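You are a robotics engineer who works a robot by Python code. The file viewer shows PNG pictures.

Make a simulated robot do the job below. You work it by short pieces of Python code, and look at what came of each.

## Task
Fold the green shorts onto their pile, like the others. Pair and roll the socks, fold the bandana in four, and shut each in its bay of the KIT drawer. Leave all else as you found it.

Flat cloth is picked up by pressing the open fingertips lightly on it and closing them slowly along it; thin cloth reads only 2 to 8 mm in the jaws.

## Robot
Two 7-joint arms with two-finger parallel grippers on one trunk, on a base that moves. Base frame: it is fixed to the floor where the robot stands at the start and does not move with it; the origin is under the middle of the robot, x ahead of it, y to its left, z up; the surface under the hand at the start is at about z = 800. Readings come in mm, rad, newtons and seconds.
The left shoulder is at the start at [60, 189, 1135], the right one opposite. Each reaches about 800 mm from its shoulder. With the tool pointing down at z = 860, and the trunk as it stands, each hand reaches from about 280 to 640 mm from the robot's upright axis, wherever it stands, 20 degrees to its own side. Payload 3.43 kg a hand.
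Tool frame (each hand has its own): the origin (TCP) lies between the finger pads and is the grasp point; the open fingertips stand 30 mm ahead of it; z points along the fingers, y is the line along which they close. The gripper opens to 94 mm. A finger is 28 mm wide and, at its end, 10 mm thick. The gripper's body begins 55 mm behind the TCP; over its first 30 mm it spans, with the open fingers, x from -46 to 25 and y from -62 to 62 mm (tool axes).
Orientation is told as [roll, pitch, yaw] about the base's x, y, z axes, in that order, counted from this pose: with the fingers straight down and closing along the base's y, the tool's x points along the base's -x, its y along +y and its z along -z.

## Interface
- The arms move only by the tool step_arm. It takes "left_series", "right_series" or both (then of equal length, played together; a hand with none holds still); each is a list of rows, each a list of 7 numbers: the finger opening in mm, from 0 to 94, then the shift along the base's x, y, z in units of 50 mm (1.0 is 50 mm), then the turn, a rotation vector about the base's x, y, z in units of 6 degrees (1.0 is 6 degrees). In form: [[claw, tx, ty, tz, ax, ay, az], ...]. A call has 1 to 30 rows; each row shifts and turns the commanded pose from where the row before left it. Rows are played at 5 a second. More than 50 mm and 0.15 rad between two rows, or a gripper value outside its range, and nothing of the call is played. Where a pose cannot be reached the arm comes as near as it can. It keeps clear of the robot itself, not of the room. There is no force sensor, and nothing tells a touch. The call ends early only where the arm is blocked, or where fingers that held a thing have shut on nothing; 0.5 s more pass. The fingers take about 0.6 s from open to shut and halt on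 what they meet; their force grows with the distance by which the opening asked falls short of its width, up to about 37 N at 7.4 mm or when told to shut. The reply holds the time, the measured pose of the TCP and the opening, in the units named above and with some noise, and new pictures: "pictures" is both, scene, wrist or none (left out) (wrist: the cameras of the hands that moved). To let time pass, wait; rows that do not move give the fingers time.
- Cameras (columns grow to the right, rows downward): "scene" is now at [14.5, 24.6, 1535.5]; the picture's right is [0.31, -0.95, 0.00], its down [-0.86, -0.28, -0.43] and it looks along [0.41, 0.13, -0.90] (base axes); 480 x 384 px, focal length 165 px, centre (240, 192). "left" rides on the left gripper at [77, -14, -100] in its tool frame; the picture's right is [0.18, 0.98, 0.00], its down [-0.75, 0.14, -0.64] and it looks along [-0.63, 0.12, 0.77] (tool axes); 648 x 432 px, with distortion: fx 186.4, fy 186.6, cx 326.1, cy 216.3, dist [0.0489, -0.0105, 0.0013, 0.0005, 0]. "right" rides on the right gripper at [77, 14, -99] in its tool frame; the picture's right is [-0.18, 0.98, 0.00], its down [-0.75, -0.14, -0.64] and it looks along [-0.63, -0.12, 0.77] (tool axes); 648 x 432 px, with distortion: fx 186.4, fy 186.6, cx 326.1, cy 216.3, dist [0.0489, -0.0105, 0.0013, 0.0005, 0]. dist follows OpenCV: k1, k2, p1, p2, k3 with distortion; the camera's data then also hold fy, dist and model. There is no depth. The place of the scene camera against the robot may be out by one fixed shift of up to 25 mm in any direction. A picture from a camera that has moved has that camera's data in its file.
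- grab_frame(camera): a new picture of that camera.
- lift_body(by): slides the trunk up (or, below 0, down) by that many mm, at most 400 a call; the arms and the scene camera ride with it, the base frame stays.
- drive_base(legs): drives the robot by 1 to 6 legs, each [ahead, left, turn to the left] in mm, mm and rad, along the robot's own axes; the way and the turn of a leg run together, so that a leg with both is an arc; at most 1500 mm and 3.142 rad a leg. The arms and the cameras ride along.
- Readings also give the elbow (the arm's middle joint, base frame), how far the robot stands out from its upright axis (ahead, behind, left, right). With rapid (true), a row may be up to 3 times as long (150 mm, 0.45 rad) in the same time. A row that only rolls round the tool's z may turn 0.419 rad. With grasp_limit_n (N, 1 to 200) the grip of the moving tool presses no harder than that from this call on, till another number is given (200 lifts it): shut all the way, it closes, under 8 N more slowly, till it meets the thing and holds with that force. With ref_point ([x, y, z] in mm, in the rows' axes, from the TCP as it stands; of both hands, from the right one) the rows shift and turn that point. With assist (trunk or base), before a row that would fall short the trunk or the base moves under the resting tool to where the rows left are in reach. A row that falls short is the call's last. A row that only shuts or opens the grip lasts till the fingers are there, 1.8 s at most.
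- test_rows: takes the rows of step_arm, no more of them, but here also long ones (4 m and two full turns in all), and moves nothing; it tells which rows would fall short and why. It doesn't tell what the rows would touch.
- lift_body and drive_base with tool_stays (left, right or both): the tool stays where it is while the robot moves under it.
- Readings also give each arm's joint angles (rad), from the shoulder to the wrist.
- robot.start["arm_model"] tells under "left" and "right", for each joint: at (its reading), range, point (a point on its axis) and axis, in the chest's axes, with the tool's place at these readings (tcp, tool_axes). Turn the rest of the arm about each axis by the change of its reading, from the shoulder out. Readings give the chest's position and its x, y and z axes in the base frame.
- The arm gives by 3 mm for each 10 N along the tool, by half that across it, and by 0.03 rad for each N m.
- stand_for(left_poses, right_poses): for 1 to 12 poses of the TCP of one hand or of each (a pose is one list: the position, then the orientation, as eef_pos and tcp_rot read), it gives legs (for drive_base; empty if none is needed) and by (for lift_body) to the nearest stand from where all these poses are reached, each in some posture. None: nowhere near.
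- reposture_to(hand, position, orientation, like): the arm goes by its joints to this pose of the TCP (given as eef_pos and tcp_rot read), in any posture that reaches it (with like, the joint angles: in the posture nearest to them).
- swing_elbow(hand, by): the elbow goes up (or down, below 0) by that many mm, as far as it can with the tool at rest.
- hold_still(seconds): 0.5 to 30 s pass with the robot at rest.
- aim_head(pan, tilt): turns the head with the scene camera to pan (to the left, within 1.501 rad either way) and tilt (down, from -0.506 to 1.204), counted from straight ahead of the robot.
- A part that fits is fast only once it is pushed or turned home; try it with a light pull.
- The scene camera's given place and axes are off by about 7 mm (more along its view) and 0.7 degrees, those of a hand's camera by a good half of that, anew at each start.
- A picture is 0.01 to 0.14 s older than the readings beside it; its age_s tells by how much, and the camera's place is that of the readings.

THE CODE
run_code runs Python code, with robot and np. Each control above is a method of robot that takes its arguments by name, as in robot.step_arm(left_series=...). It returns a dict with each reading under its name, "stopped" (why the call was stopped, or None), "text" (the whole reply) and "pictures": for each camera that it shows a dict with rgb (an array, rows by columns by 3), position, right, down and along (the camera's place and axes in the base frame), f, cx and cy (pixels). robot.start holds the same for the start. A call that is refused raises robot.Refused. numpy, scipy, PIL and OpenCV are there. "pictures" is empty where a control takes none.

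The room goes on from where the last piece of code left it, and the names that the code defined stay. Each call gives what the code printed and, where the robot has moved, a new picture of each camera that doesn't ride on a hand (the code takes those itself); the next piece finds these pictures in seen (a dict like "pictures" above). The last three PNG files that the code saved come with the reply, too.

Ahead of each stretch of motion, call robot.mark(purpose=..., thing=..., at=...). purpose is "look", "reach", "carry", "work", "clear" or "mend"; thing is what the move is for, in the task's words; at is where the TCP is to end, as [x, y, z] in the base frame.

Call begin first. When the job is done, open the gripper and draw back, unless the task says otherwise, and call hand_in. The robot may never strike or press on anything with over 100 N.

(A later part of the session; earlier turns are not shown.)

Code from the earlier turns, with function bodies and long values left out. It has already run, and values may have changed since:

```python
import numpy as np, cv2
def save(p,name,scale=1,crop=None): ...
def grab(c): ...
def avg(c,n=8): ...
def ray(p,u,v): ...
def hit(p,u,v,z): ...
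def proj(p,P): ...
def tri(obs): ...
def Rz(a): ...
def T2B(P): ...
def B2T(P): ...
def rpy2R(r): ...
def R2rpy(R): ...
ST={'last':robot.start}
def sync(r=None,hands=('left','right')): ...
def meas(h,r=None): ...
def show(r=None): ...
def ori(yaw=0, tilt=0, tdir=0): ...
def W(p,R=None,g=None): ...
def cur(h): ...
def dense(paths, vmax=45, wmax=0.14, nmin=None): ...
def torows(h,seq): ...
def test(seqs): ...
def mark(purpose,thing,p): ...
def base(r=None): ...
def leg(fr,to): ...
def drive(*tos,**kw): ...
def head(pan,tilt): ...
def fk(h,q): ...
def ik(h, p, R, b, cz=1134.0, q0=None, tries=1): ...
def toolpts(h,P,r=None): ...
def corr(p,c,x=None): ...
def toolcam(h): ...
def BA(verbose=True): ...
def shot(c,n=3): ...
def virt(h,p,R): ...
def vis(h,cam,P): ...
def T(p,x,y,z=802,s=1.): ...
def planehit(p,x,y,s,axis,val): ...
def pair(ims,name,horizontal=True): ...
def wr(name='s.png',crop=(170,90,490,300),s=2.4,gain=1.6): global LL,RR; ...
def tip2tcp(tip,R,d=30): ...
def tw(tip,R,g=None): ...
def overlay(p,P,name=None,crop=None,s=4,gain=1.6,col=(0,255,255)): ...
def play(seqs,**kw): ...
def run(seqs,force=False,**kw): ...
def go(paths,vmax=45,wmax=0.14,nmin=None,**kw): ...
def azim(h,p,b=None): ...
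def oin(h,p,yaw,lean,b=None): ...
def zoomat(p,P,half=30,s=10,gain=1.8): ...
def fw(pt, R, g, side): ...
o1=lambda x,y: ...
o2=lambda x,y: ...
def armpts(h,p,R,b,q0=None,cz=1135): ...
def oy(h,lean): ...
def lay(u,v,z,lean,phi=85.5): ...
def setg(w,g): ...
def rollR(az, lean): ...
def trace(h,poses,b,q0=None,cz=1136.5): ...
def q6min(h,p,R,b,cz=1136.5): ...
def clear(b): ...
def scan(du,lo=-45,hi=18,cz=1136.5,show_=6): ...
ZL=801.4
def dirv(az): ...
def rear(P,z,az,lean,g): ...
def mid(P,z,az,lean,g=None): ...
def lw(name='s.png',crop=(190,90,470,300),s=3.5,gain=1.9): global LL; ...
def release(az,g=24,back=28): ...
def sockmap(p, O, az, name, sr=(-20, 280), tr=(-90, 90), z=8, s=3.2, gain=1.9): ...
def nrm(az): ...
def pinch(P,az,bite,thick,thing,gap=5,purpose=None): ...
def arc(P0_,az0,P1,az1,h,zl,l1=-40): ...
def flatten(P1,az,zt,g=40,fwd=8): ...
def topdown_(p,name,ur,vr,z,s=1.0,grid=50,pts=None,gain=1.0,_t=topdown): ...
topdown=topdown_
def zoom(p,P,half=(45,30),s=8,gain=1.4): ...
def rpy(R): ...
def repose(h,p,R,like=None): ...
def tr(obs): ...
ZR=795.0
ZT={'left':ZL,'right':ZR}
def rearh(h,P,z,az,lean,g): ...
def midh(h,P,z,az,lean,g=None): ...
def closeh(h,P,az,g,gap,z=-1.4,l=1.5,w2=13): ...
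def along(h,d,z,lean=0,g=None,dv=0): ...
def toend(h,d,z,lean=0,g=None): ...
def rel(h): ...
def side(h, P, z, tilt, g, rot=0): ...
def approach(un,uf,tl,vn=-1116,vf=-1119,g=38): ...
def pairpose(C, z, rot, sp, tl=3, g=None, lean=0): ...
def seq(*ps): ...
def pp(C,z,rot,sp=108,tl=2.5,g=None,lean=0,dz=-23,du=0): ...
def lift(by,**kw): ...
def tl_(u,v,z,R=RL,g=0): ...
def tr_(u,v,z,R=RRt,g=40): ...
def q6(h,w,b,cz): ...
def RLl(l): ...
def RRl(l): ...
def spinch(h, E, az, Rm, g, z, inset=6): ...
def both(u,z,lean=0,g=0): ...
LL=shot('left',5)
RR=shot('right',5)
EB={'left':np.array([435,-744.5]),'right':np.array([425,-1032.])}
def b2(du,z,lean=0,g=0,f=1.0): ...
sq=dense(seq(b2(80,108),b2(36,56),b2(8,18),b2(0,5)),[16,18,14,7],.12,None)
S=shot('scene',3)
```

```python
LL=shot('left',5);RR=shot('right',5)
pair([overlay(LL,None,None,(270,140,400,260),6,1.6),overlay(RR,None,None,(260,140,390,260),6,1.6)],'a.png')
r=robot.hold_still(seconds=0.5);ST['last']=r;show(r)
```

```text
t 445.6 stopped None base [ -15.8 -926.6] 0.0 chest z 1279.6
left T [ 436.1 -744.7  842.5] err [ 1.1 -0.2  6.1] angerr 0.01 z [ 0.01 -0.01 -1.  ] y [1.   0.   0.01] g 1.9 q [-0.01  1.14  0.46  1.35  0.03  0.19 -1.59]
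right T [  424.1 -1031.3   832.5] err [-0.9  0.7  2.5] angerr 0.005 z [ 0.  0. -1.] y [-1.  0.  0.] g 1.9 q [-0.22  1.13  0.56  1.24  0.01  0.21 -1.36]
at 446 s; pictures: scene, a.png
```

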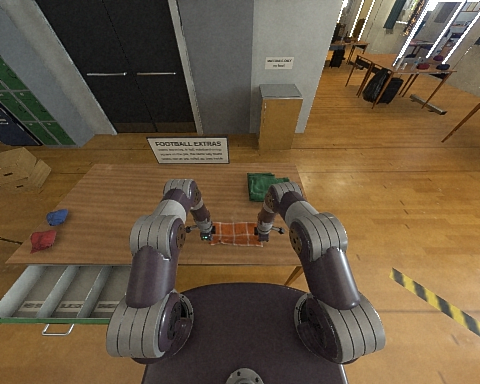

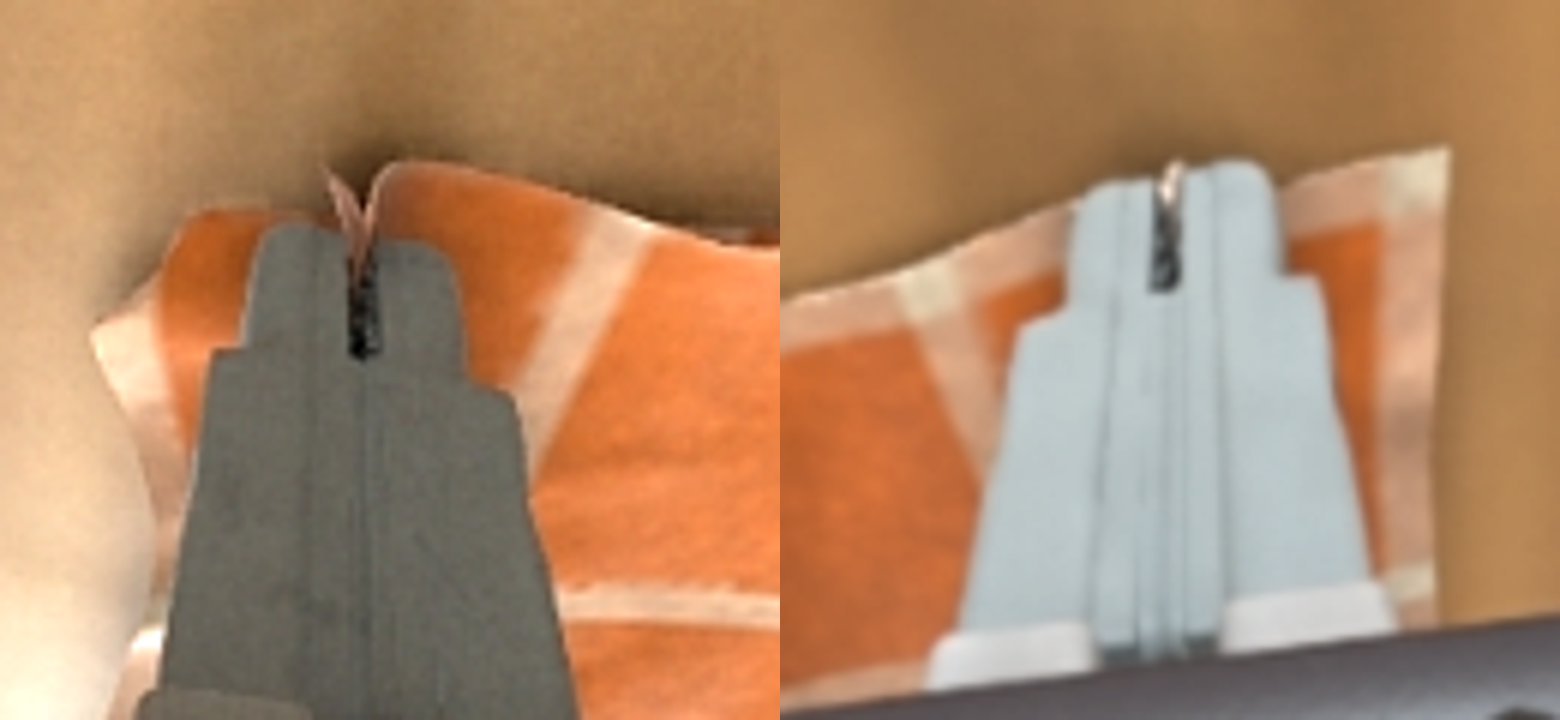

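```python
def farf(h,du,z,lean,g):
    # inner tip of the far finger at EB+du; fingers lean toward the robot by lean
    R=ori(-90 if h=='left' else 90,lean,180);side_=1 if h=='left' else -1
    return fw([EB[h][0]+du,EB[h][1],ZT[h]+z],R,g,side_)
paths={h:[farf(h,1,8,2,16),farf(h,-2,6,5,36),farf(h,-26,5,9,42),farf(h,-32,22,9,42),farf(h,5,70,4,40)] for h in EB}
sq=dense(paths,[10,10,7,17,32],.14,[2,2,3,1,1]);print(test(sq))
mark('clear','bandana',[420,-744,902])
r=run(sq)
S=shot('scene',4);topdown(S,'b.png',(330,640),(-1100,-660),802,2.6,50,gain=1.4)
wr('a.png',(150,60,520,300),2.2,1.4)
pair([topdown(LL,None,(370,580),(-900,-690),ZL+2,3.6,20,gain=1.4),topdown(RR,None,(370,580),(-1070,-860),ZR+2,3.6,20,gain=1.4)],'c.png')
```

```text
every row is in reach
t 449.5 stopped None base [ -15.8 -926.6] 0.0 chest z 1279.4
left T [ 422.3 -743.6  902.6] err [ 0.2  0.9 -0.1] angerr 0.005 z [-0.07 -0.   -1.  ] y [ 1.    0.   -0.07] g 38.9 q [-0.01  0.96  0.46  1.49  0.01  0.31 -1.56]
right T [  412.3 -1031.5   896.3] err [ 0.1  0.5 -0. ] angerr 0.005 z [-0.07  0.   -1.  ] y [-1.    0.    0.07] g 38.9 q [-0.22  0.92  0.56  1.4   0.06  0.32 -1.41]
at 450 s; pictures: scene, b.png, a.png, c.png
```

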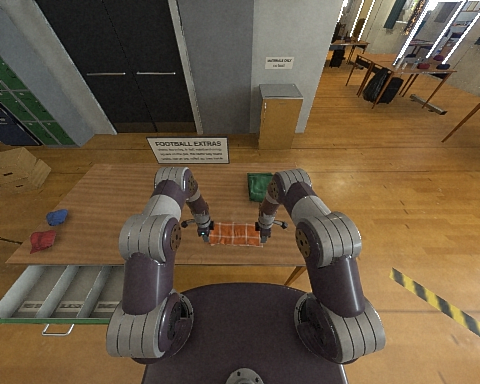

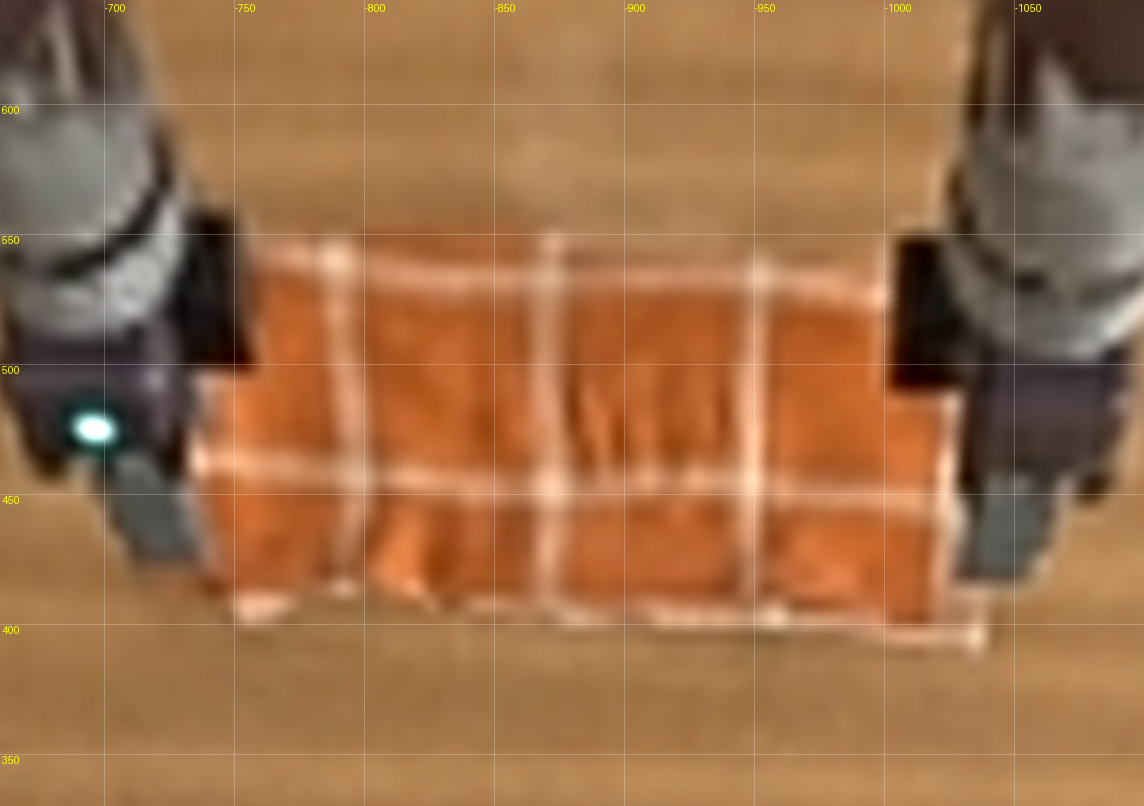

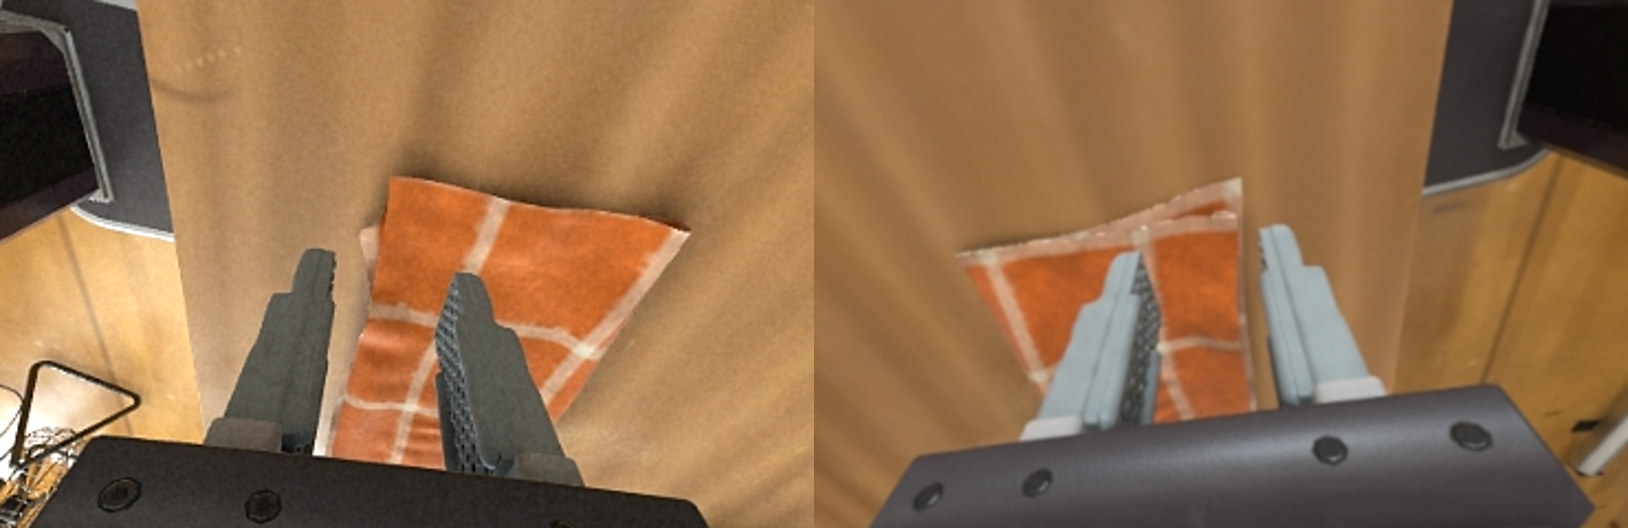

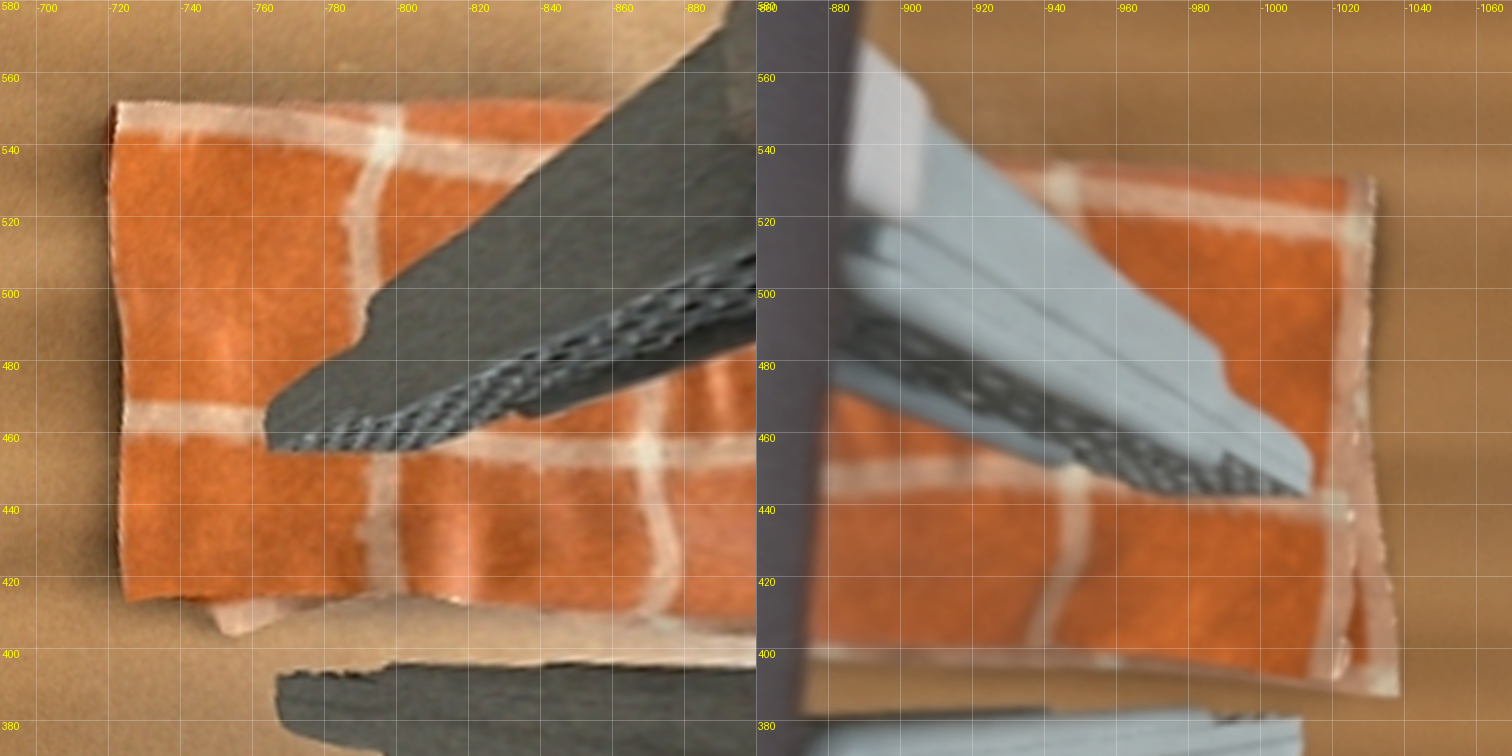

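```python
HP={'left':np.array([463.,-746]),'right':np.array([441.,-1001])};eh=dirv(-4.5)
RH_={'left':ori(-94.5,0,0),'right':ori(85.5,0,0)}
def hp(d,z,g): return {h:tw([*(HP[h]+eh*d),ZT[h]+z],RH_[h],g) for h in HP}
mark('mend','bandana',[463,-746,833])
r=go(seq(hp(0,18,30),hp(0,0.2,30)),vmax=[26,8])
r=go(seq(hp(0,0,13),hp(0,1.2,0)),nmin=[4,1])
assert r['left_gripper_width']>1 and r['right_gripper_width']>1
r=go(seq(hp(4,14,0),hp(20,36,0),hp(34,40,0)),vmax=[10,12,10])
S=shot('scene',3);topdown(S,'b.png',(330,640),(-1100,-660),802,2.6,50,gain=1.4)
wr('a.png',(200,110,450,290),3.2,1.4)
```

```text
t 451.0 stopped None base [ -15.8 -926.6] 0.0 chest z 1279.8
left T [ 462.9 -745.   833.5] err [-0.1  1.   1.9] angerr 0.003 z [ 0.  0. -1.] y [ 1.   -0.08  0.  ] g 30.0 q [-0.02  1.23  0.4   1.22 -0.    0.29 -1.63]
right T [  441.  -1000.3   827.9] err [0.  0.7 2.7] angerr 0.003 z [ 0.  0. -1.] y [-1.    0.08  0.  ] g 30.0 q [-0.28  1.2   0.5   1.15  0.01  0.29 -1.22]
t 453.3 stopped None base [ -15.8 -926.6] 0.0 chest z 1279.4
left T [ 463.8 -745.   833.3] err [0.8 1.  0.7] angerr 0.004 z [ 0.  0. -1.] y [ 1.   -0.08  0.  ] g 0.0 q [-0.02  1.23  0.4   1.22 -0.01  0.29 -1.63]
right T [  441.7 -1000.3   827.9] err [0.7 0.7 1.7] angerr 0.003 z [-0. -0. -1.] y [-1.    0.08  0.  ] g 1.6 q [-0.28  1.2   0.5   1.15 -0.    0.3  -1.2 ]
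Traceback (most recent call last):
  File "code153", line 7, in <module>
    assert r['left_gripper_width']>1 and r['right_gripper_width']>1
           ^^^^^^^^^^^^^^^^^^^^^^^^^^^^^^^^^^^^^^^^^^^^^^^^^^^^^^^^
AssertionError
at 453 s; pictures: scene
```

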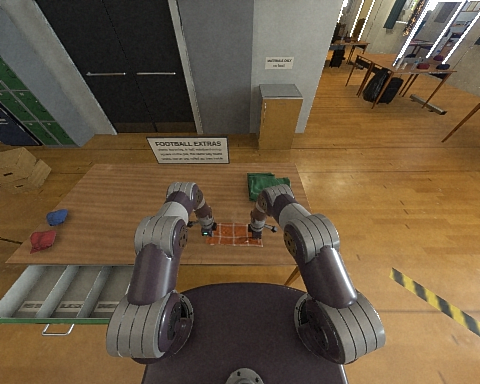

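```python
wr('a.png',(200,110,450,290),3.2,1.4)
pair([topdown(LL,None,(370,580),(-900,-690),ZL+2,3.6,20,gain=1.4),topdown(RR,None,(370,580),(-1070,-860),ZR+2,3.6,20,gain=1.4)],'c.png')
```

```text
at 453 s; pictures: a.png, c.png
```

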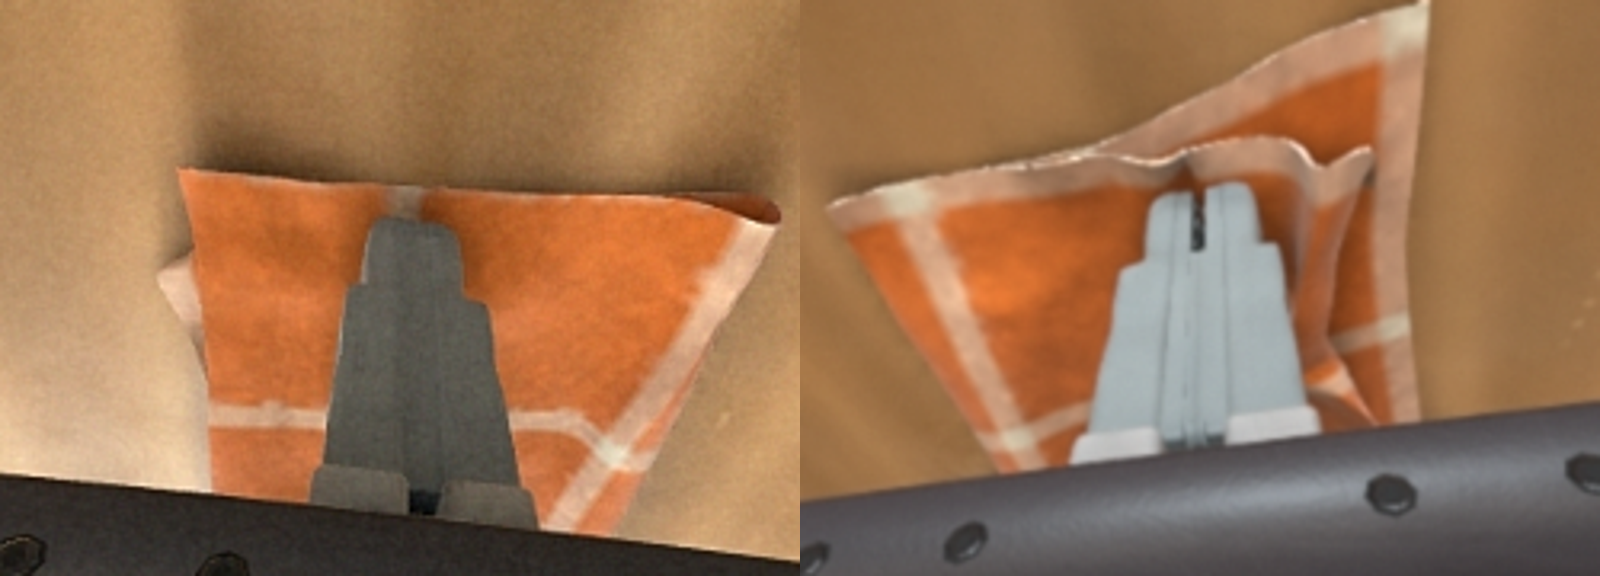

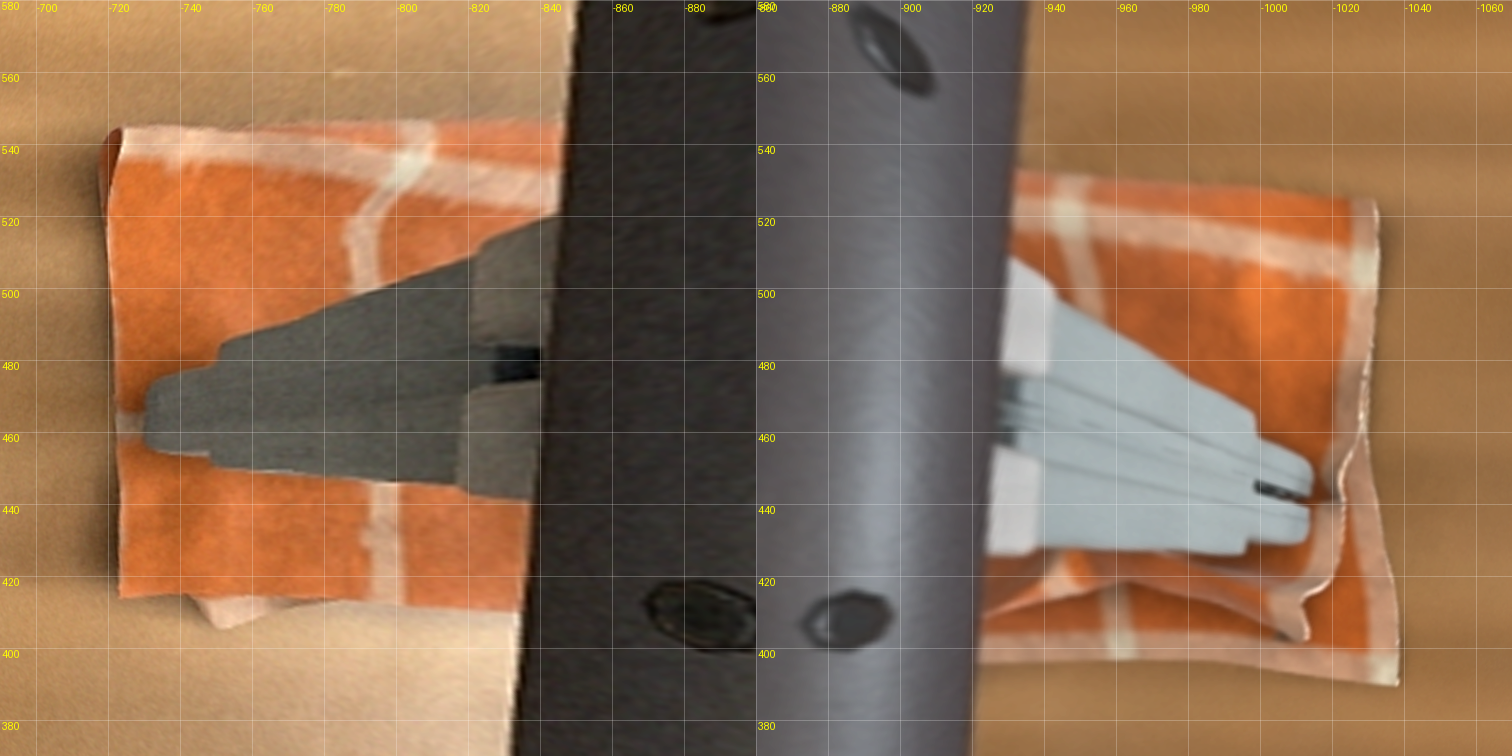

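```python
L_=lambda d,z,g: hp(d,z,g)['left']
r=go({'left':[L_(0,7,0),L_(0,8,32),L_(0,-1.5,32)]},vmax=[8,8,6],nmin=[1,2,2])
r=go({'left':[L_(0,-1.7,13),L_(0,0,0)]},nmin=[4,1])
assert r['left_gripper_width']>1 and r['right_gripper_width']>1
r=go(seq(hp(4,14,0),hp(20,36,0),hp(32,42,0)),vmax=[10,12,10])
S=shot('scene',3);topdown(S,'b.png',(330,640),(-1100,-660),802,2.6,50,gain=1.4)
wr('a.png',(200,110,450,290),3.2,1.4)
```

```text
t 454.9 stopped None base [ -15.8 -926.6] 0.0 chest z 1279.7
left T [ 463.2 -745.1  833.5] err [0.2 0.9 3.6] angerr 0.004 z [ 0.  0. -1.] y [ 1.   -0.08  0.  ] g 32.1 q [-0.02  1.23  0.4   1.22 -0.01  0.29 -1.63]
right T [  441.3 -1000.2   828. ] err [0.3 0.8 1.8] angerr 0.003 z [ 0. -0. -1.] y [-1.    0.08 -0.  ] g 1.6 q [-0.29  1.2   0.5   1.14 -0.01  0.29 -1.2 ]
t 457.2 stopped None base [ -15.8 -926.6] 0.0 chest z 1279.4
left T [ 463.4 -744.9  833.5] err [0.4 1.1 2.1] angerr 0.005 z [ 0.  0. -1.] y [ 1.   -0.08  0.  ] g 2.4 q [-0.02  1.23  0.4   1.22 -0.    0.29 -1.63]
right T [  441.5 -1000.2   828. ] err [0.5 0.8 1.8] angerr 0.002 z [-0. -0. -1.] y [-1.    0.08  0.  ] g 1.6 q [-0.28  1.2   0.5   1.14 -0.    0.3  -1.2 ]
t 459.1 stopped None base [ -15.8 -926.6] 0.0 chest z 1279.3
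left T [ 494.8 -747.9  873.2] err [-0.1  0.6 -0.2] angerr 0.004 z [ 0. -0. -1.] y [ 1.   -0.08  0.  ] g 2.4 q [-0.02  1.18  0.35  1.2   0.    0.41 -1.63]
right T [  472.8 -1003.1   867.2] err [-0.1  0.4  0.2] angerr 0.003 z [-0. -0. -1.] y [-1.    0.08  0.  ] g 1.6 q [-0.26  1.14  0.45  1.14 -0.    0.41 -1.23]
at 459 s; pictures: scene, b.png, a.png
```

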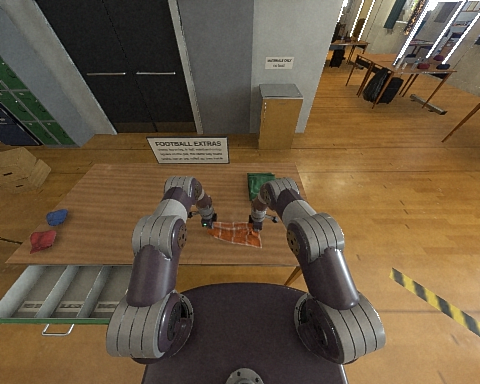

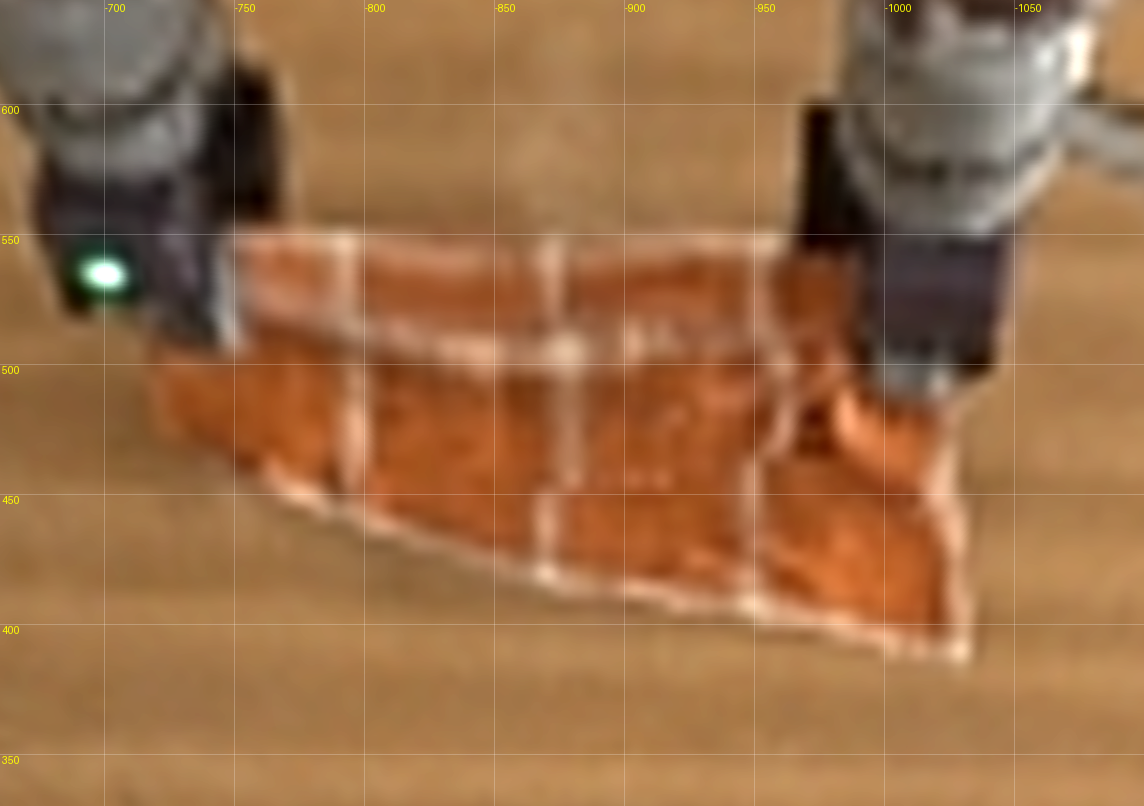

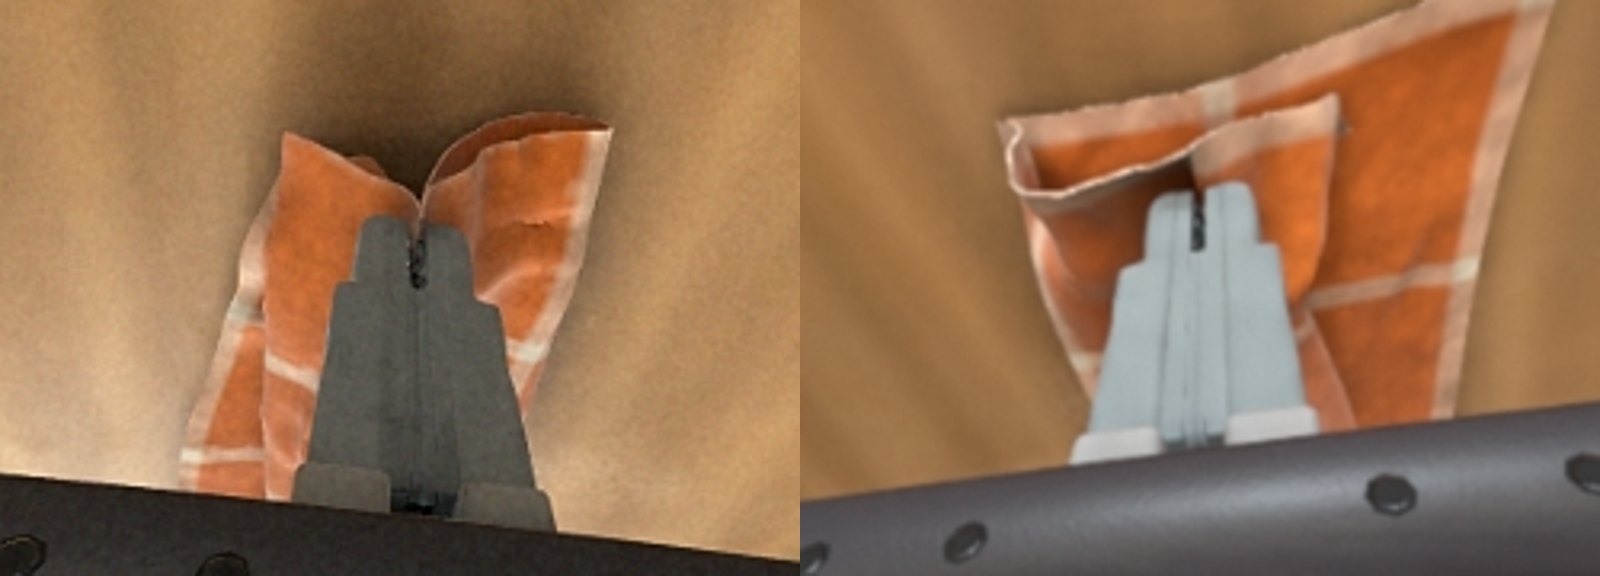

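```python
LL=shot('left',6);RR=shot('right',6)
overlay(LL,None,'a.png',(240,125,410,275),6,1.5)
overlay(RR,None,'b.png',(250,95,450,255),5.2,1.5)
pair([topdown(LL,None,(370,580),(-900,-690),ZL+2,3.6,20,gain=1.4),topdown(RR,None,(370,580),(-1070,-860),ZR+2,3.6,20,gain=1.4)],'c.png')
```

```text
at 459 s; pictures: a.png, b.png, c.png
```

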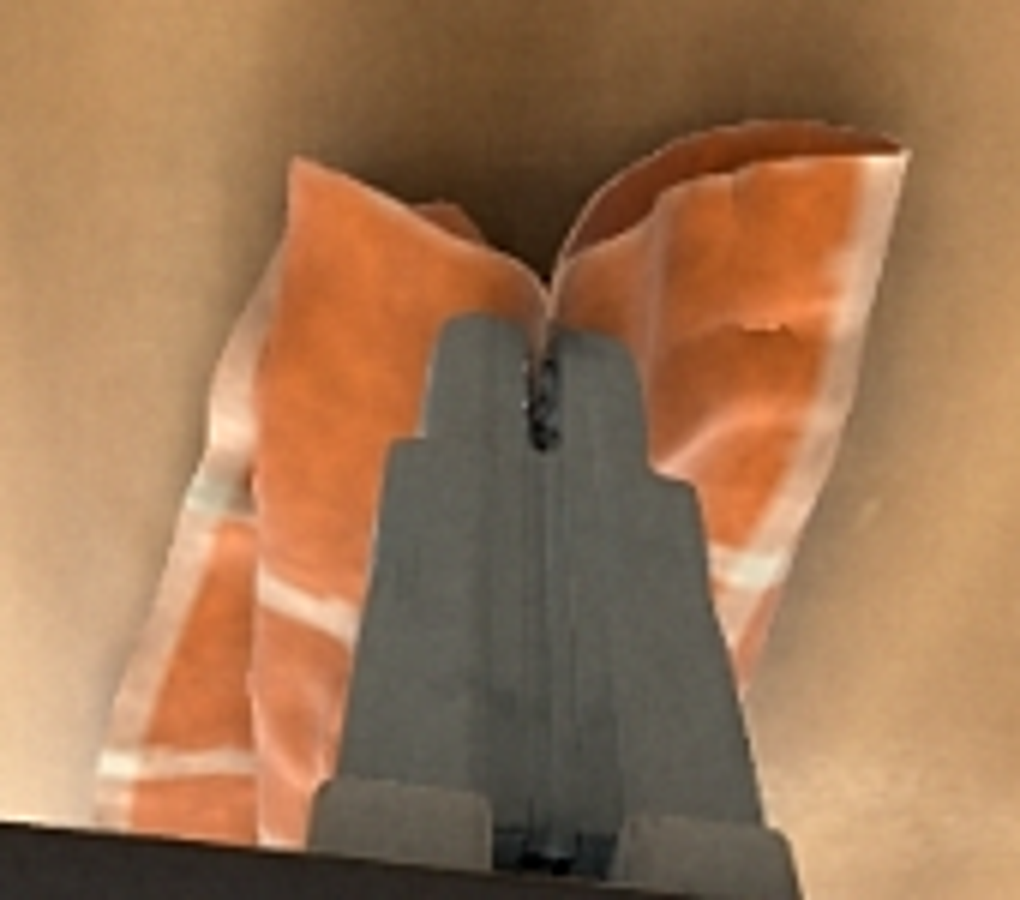

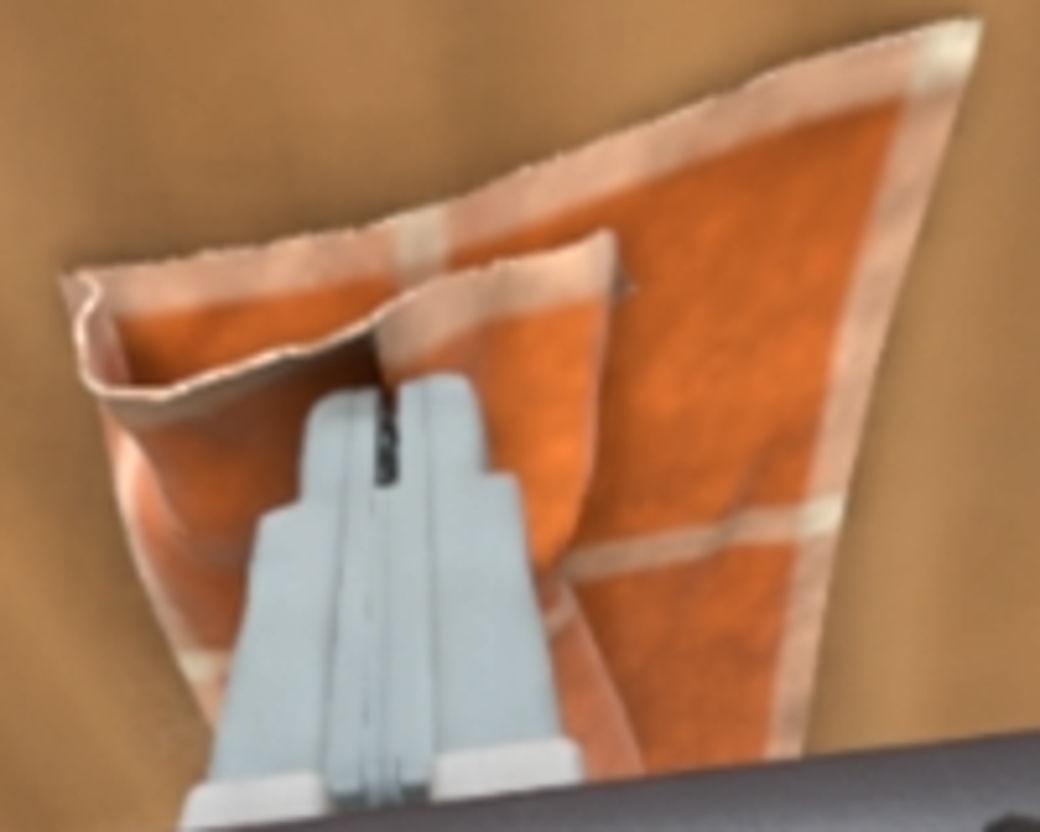

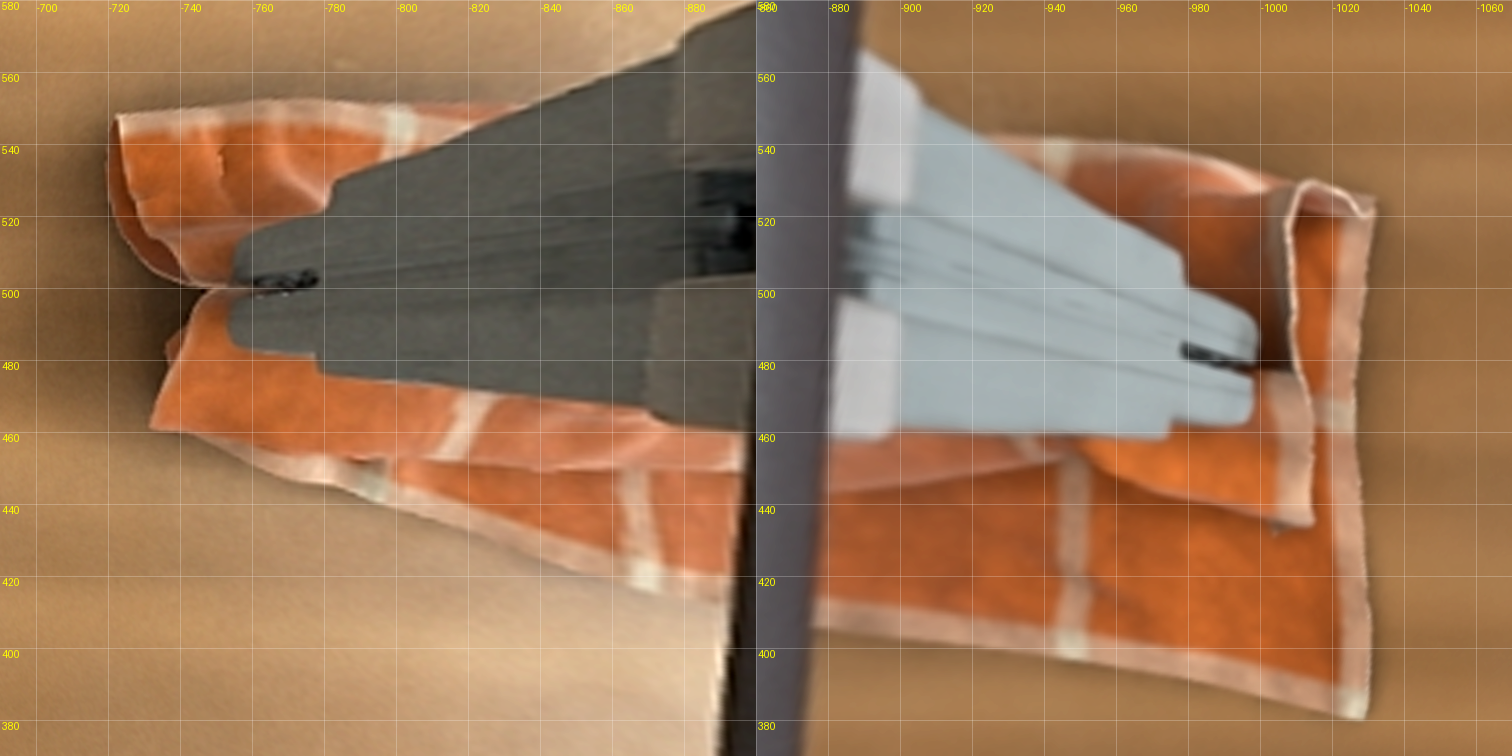

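```python
mark('mend','bandana',[460,-746,833])
r=go({'left':[L_(10,26,0),L_(-4,8,0),L_(-6,1.0,0),L_(-6,-0.3,16),L_(-8,-0.3,40),L_(-8,14,40),L_(-20,45,30)]},vmax=[12,12,6,6,6,14,20],nmin=[1,1,1,2,3,1,1])
LL=shot('left',4);RR=shot('right',3)
overlay(LL,None,'a.png',(210,90,450,275),4.4,1.5)
pair([topdown(LL,None,(370,580),(-900,-690),ZL+2,3.6,20,gain=1.4),topdown(RR,None,(370,580),(-1070,-860),ZR+2,3.6,20,gain=1.4)],'c.png')
S=shot('scene',3);topdown(S,'b.png',(330,640),(-1100,-660),802,2.6,50,gain=1.4)
```

```text
t 463.4 stopped None base [ -15.9 -926.5] 0.0 chest z 1279.3
left T [ 442.4 -743.8  876.1] err [-0.6  0.6 -0.3] angerr 0.004 z [ 0.  0. -1.] y [ 1.   -0.08  0.  ] g 29.7 q [-0.02  1.03  0.47  1.4  -0.02  0.24 -1.61]
right T [  472.7 -1003.1   867.5] err [-0.2  0.4  0.5] angerr 0.003 z [-0. -0. -1.] y [-1.    0.08  0.  ] g 1.6 q [-0.26  1.14  0.45  1.14 -0.    0.41 -1.23]
at 463 s; pictures: scene, a.png, c.png, b.png
```

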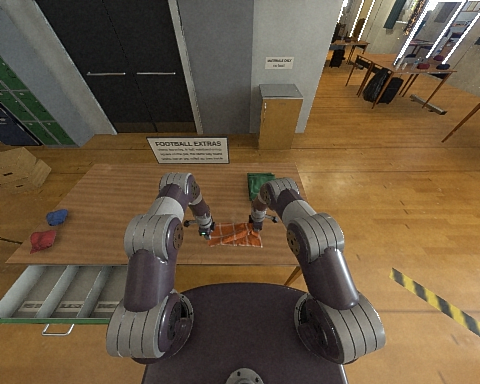

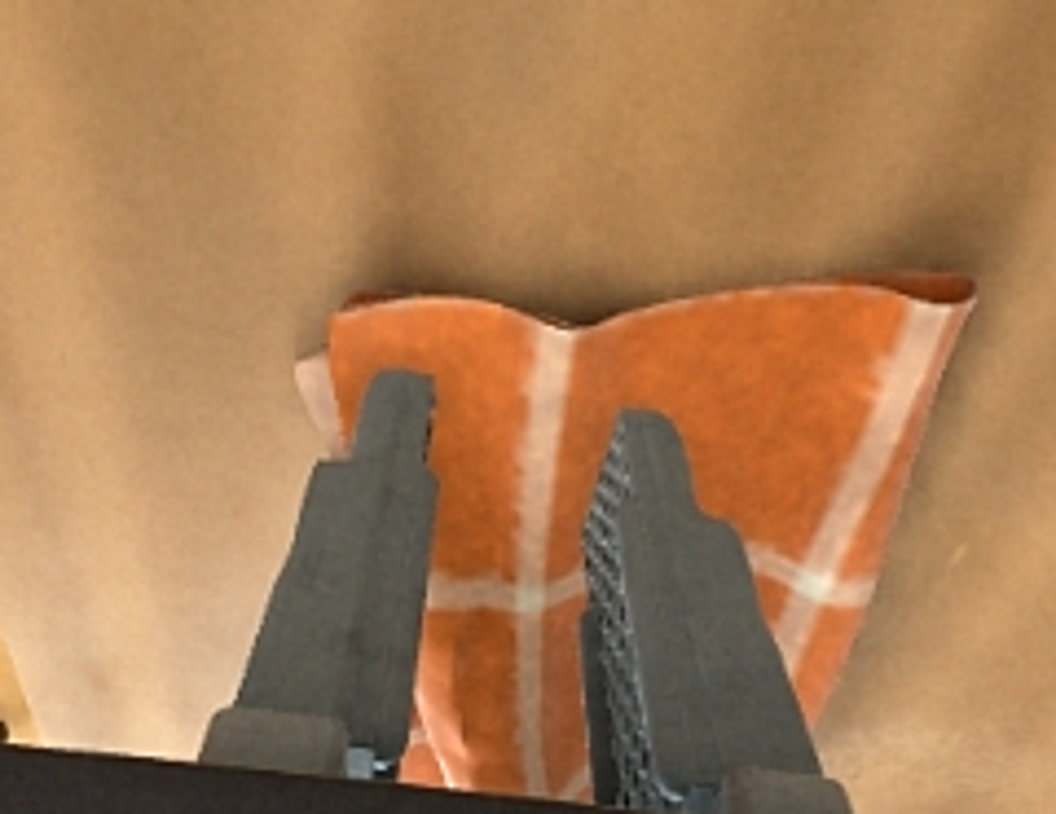

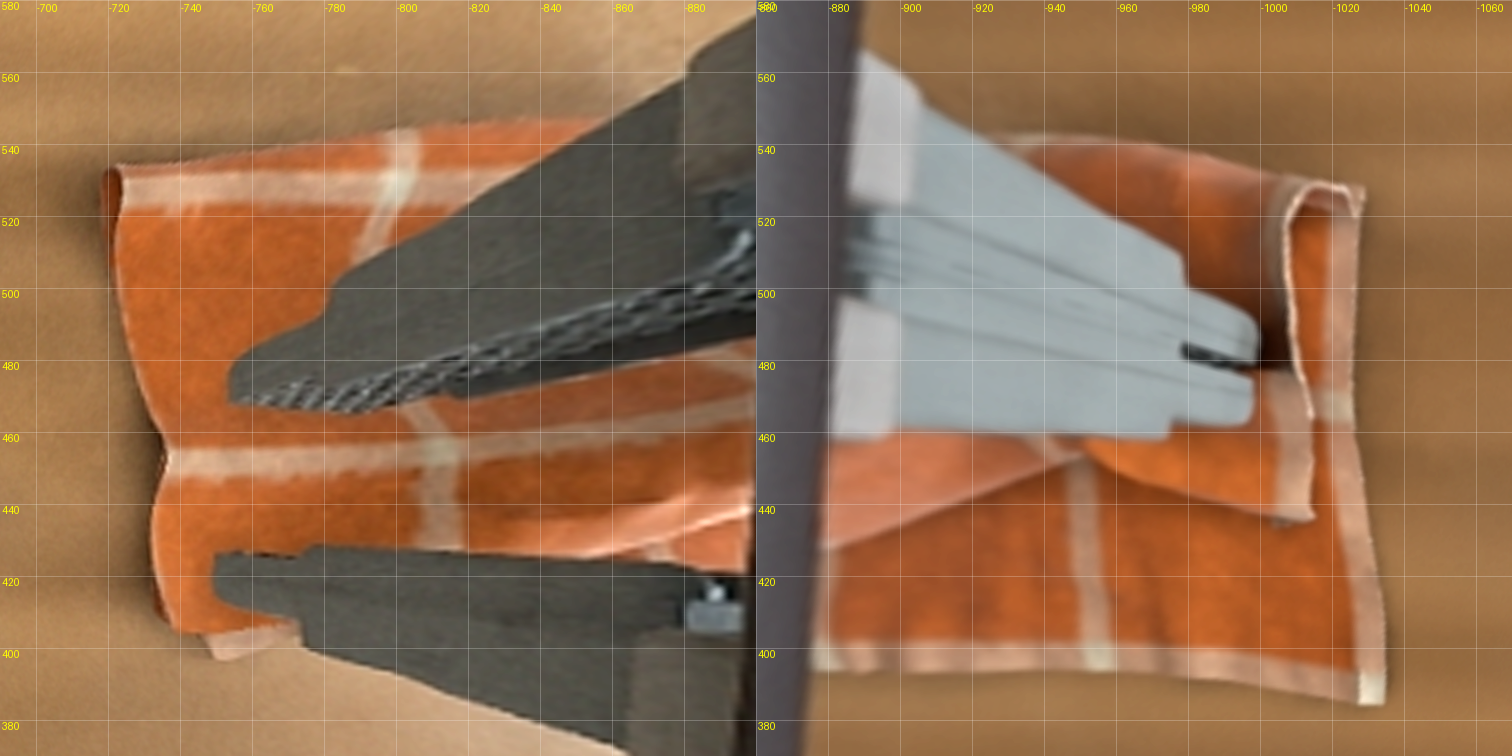

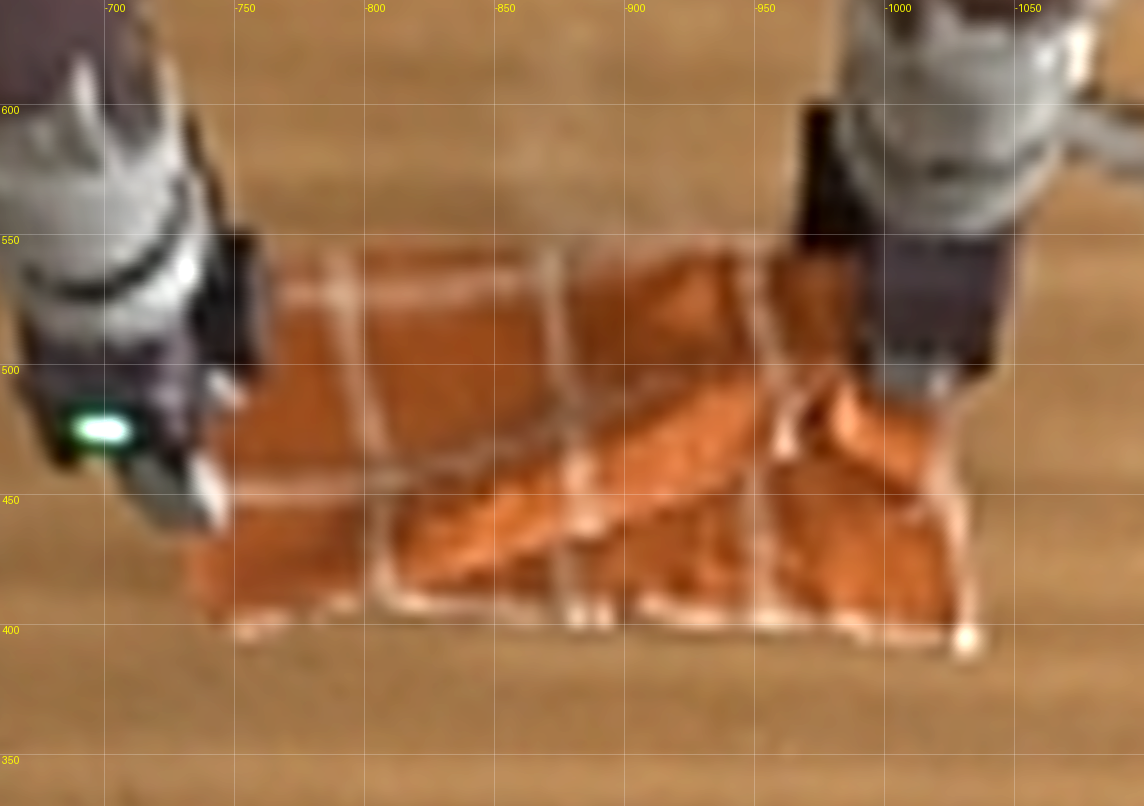

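```python
RLh=RH_['left'];RRh_=RH_['right']
R_=lambda d,z,g: hp(d,z,g)['right']
paths={'left':[tl_(424,-757,10,RLh,0),tl_(423,-757,0.9,RLh,0),tl_(455,-757,0.9,RLh,0),tl_(487,-757,0.9,RLh,0)],
       'right':[R_(33,43,0),R_(34,44,0),R_(52,30,0),R_(68,8,0)]}
mark('mend','bandana',[487,-757,832])
r=go(paths,vmax=[20,5,8,8])
LL=shot('left',4);RR=shot('right',4)
pair([overlay(LL,None,None,(210,90,420,275),3.8,1.5),overlay(RR,None,None,(250,90,460,275),3.8,1.5)],'a.png')
pair([topdown(LL,None,(370,580),(-900,-690),ZL+2,3.6,20,gain=1.4),topdown(RR,None,(370,580),(-1070,-860),ZR+2,3.6,20,gain=1.4)],'c.png')
S=shot('scene',3);topdown(S,'b.png',(330,640),(-1100,-660),802,2.6,50,gain=1.4)
```

```text
t 466.5 stopped None base [ -15.8 -926.6] 0.0 chest z 1279.4
left T [ 486.6 -756.2  834.1] err [-0.4  0.8  1.8] angerr 0.005 z [-0.  0. -1.] y [ 1.   -0.08 -0.  ] g 0.0 q [-0.04  1.29  0.36  1.12 -0.01  0.38 -1.59]
right T [  508.7 -1005.8   833.7] err [-0.1  0.6  0.7] angerr 0.002 z [-0.  0. -1.] y [-1.    0.08  0.  ] g 1.6 q [-0.23  1.38  0.33  0.9   0.    0.54 -1.26]
at 467 s; pictures: scene, a.png, c.png, b.png
```

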